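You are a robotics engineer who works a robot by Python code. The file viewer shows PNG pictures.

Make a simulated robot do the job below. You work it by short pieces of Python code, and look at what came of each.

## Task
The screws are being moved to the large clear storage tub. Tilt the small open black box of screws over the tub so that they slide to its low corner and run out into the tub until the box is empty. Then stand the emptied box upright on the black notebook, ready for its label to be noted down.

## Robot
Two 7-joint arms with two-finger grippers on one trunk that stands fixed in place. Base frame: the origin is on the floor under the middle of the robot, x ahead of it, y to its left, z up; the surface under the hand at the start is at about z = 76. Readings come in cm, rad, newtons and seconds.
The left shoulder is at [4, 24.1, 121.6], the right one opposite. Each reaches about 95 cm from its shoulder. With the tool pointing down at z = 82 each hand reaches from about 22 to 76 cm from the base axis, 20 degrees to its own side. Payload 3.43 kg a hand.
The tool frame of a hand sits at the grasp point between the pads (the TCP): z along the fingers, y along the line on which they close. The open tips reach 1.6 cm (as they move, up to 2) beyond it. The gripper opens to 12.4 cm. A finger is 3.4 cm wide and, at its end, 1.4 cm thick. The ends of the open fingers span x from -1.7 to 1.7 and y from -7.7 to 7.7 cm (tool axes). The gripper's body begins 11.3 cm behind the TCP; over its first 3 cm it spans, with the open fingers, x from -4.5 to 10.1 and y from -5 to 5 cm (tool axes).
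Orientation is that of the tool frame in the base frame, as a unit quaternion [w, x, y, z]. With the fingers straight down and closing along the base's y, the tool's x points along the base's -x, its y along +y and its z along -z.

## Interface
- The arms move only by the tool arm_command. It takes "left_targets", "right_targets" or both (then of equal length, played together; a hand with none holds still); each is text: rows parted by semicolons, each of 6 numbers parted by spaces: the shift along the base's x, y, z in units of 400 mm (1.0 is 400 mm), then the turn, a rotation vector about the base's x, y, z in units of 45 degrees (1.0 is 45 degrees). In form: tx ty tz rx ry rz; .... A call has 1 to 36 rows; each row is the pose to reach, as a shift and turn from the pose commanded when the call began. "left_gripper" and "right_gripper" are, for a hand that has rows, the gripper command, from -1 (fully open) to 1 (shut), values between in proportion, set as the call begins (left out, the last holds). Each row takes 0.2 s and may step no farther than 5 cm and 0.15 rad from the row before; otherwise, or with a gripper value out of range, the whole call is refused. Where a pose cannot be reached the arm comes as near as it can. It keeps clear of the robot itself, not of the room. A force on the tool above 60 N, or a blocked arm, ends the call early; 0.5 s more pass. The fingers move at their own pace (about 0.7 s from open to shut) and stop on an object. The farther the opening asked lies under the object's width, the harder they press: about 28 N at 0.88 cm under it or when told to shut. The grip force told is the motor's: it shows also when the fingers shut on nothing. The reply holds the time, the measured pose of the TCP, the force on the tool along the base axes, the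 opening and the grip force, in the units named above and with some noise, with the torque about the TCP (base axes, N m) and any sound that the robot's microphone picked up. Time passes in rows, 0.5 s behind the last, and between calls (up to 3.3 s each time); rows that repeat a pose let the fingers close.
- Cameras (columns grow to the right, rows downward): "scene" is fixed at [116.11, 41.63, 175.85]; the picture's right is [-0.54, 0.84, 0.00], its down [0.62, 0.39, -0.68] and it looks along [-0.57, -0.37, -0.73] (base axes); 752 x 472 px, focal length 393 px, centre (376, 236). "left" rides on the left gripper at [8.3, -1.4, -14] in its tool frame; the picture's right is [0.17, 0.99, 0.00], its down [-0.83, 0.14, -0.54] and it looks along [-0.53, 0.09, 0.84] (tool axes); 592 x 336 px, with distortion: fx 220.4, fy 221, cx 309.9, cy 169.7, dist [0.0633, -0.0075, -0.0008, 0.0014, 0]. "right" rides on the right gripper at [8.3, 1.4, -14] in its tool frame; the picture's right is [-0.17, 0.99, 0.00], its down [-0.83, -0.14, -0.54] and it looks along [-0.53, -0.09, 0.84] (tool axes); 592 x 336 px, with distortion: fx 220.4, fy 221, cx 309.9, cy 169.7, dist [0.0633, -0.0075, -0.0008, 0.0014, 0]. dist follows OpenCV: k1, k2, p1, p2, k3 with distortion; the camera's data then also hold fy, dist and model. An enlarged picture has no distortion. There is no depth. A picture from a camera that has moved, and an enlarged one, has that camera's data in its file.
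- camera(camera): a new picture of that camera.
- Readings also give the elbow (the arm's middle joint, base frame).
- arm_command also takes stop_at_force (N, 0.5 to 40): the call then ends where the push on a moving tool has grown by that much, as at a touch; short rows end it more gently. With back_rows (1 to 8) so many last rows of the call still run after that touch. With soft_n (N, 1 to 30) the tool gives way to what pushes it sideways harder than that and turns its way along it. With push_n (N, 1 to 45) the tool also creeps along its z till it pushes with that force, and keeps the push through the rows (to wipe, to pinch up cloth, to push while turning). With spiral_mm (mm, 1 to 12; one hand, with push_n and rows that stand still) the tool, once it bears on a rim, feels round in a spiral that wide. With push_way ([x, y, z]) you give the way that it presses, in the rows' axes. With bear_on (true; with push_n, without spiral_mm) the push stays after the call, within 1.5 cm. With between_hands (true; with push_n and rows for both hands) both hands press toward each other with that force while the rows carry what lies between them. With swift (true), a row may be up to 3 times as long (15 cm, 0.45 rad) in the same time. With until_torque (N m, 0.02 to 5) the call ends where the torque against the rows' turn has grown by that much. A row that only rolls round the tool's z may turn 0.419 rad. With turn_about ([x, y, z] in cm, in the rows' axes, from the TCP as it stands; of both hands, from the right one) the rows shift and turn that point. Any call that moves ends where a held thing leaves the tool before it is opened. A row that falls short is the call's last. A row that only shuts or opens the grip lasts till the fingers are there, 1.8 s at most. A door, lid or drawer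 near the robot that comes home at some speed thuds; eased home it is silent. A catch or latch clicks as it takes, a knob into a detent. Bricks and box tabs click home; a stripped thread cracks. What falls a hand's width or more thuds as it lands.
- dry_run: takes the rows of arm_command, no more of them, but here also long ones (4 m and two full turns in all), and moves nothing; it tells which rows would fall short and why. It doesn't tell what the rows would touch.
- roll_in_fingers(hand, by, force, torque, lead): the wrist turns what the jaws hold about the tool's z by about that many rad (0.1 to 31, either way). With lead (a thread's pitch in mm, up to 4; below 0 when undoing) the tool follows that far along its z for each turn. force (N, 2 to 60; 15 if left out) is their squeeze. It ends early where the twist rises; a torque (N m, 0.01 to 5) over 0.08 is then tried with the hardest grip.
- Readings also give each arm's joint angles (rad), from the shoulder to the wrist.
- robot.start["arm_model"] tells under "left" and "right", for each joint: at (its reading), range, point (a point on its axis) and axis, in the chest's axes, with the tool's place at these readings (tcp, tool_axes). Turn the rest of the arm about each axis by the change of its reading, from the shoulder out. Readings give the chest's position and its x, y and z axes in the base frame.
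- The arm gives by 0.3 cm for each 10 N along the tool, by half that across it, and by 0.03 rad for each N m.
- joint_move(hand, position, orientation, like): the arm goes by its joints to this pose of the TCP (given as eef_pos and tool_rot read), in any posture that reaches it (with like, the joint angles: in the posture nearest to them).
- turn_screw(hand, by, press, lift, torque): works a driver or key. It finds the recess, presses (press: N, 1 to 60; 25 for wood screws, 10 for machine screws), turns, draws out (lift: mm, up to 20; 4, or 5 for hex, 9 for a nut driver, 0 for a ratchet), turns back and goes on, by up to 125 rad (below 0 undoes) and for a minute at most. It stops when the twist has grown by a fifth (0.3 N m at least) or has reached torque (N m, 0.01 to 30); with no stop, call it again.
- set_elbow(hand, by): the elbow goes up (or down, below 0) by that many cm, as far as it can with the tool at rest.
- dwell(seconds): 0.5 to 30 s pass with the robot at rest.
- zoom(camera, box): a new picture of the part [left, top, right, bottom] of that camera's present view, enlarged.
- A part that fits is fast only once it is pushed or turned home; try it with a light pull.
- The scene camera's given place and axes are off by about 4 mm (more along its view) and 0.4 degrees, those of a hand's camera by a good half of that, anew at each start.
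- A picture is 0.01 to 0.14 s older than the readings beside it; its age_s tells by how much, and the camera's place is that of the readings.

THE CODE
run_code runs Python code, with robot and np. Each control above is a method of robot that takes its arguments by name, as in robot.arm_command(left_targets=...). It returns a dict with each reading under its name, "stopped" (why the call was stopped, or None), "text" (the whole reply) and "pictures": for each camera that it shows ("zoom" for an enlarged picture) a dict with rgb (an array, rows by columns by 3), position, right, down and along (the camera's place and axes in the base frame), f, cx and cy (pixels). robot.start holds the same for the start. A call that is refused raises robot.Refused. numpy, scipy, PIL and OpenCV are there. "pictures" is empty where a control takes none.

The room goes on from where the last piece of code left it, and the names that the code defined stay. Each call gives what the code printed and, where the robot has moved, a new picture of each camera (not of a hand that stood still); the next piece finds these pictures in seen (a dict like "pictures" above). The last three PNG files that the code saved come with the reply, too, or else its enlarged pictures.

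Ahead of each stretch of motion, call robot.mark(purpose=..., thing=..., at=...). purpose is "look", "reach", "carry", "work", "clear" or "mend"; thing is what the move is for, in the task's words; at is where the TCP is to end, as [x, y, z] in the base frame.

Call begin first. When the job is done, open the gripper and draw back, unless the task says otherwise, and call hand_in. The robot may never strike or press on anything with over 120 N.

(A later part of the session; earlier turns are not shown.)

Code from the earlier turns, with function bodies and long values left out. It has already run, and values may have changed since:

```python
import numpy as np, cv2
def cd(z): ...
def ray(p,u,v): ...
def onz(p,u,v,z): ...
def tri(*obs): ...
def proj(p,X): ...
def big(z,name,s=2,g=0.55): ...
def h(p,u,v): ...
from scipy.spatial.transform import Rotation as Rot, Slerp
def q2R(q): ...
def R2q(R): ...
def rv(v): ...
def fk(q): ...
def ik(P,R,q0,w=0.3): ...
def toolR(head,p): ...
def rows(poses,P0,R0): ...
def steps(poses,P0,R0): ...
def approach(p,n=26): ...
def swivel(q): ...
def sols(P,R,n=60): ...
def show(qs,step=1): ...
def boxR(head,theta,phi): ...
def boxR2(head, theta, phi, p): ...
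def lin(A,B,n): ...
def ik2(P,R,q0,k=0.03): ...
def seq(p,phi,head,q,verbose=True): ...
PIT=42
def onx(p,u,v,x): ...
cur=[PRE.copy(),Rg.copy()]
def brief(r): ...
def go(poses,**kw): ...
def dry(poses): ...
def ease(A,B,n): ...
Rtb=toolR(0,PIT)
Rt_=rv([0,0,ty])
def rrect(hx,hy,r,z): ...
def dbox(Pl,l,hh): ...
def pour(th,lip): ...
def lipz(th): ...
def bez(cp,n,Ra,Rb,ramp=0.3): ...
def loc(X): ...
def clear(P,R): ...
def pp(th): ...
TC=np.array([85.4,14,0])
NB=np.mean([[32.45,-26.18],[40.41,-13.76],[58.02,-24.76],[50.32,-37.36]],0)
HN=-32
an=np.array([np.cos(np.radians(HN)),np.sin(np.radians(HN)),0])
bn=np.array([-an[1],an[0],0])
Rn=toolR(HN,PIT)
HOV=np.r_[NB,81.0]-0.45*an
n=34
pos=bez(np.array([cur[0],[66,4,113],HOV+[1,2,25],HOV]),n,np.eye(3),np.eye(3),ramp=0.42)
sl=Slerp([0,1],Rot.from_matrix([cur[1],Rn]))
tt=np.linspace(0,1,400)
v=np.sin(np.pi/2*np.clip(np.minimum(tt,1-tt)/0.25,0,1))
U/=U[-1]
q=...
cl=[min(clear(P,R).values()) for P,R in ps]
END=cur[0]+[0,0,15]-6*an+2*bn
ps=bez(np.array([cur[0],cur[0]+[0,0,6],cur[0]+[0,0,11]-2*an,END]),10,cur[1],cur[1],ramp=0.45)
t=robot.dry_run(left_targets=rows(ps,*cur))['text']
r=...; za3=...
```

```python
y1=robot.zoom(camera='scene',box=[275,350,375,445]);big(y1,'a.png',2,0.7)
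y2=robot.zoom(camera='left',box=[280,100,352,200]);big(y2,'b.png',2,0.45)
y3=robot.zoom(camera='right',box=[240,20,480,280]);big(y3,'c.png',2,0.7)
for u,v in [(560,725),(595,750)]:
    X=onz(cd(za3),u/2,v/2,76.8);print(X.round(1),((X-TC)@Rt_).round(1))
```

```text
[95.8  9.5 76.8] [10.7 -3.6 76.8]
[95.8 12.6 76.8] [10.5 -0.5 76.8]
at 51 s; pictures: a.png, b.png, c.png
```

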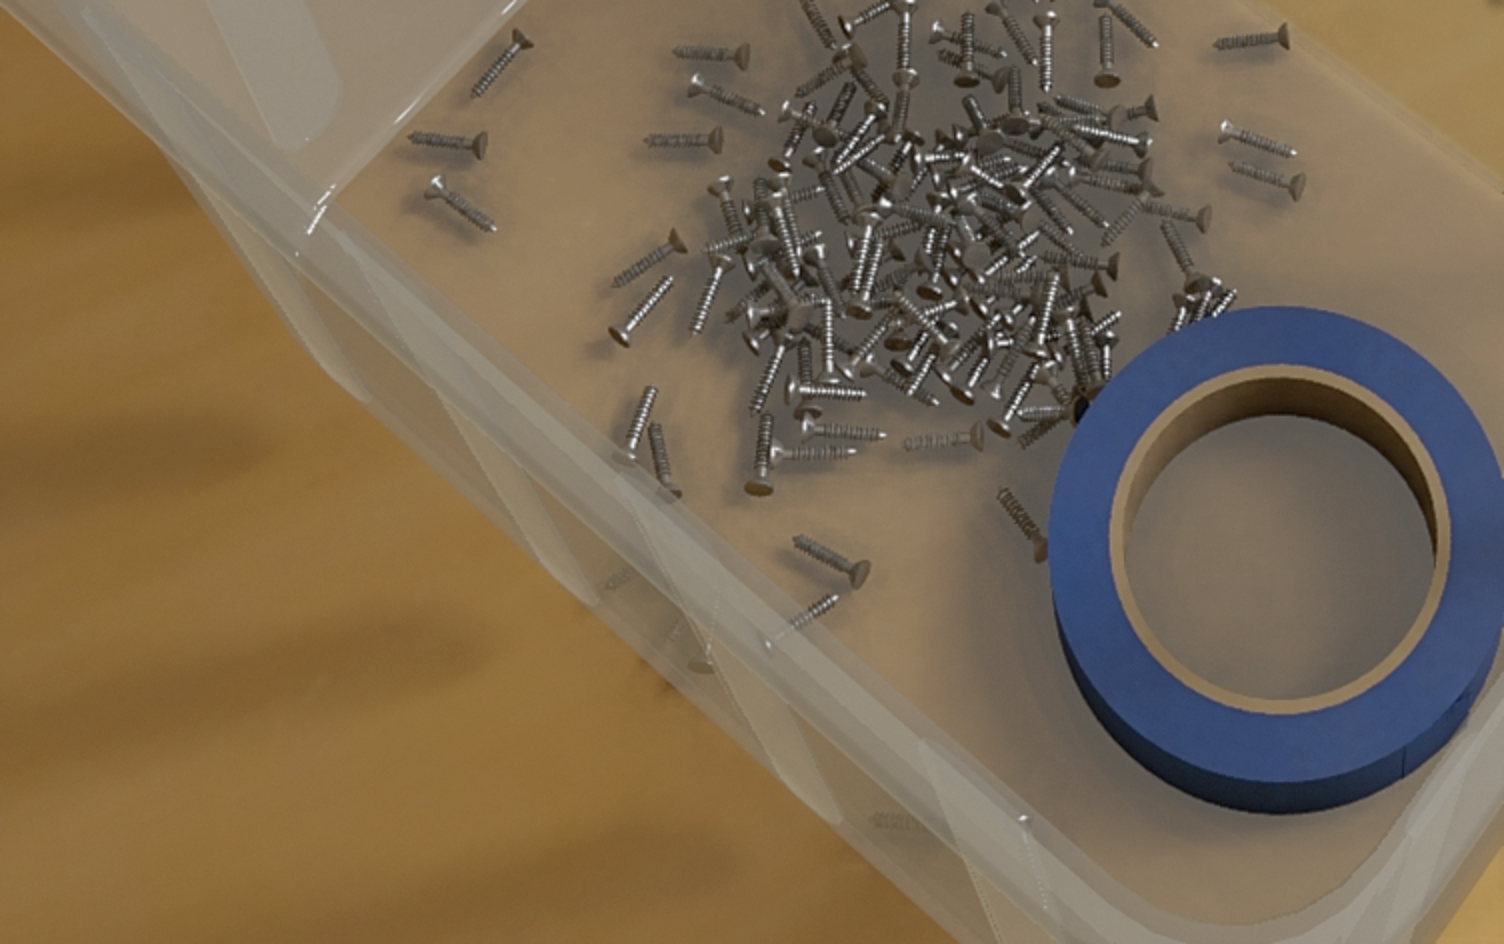

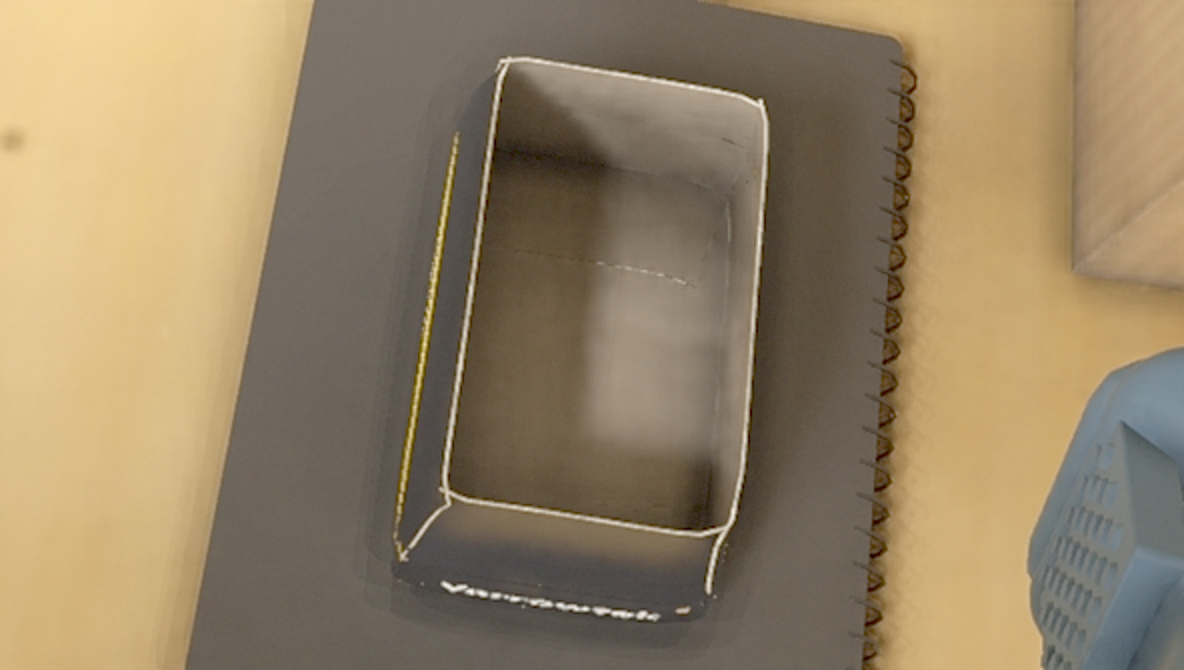

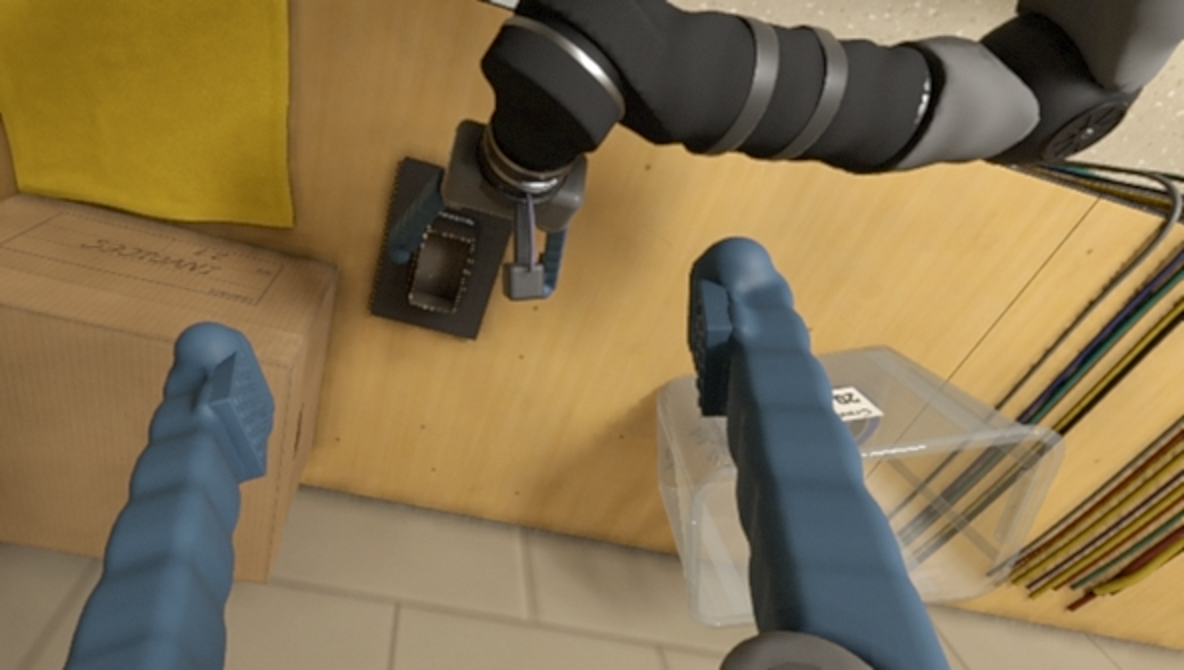

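Request:
hand_in()

```text
Handed in.
```

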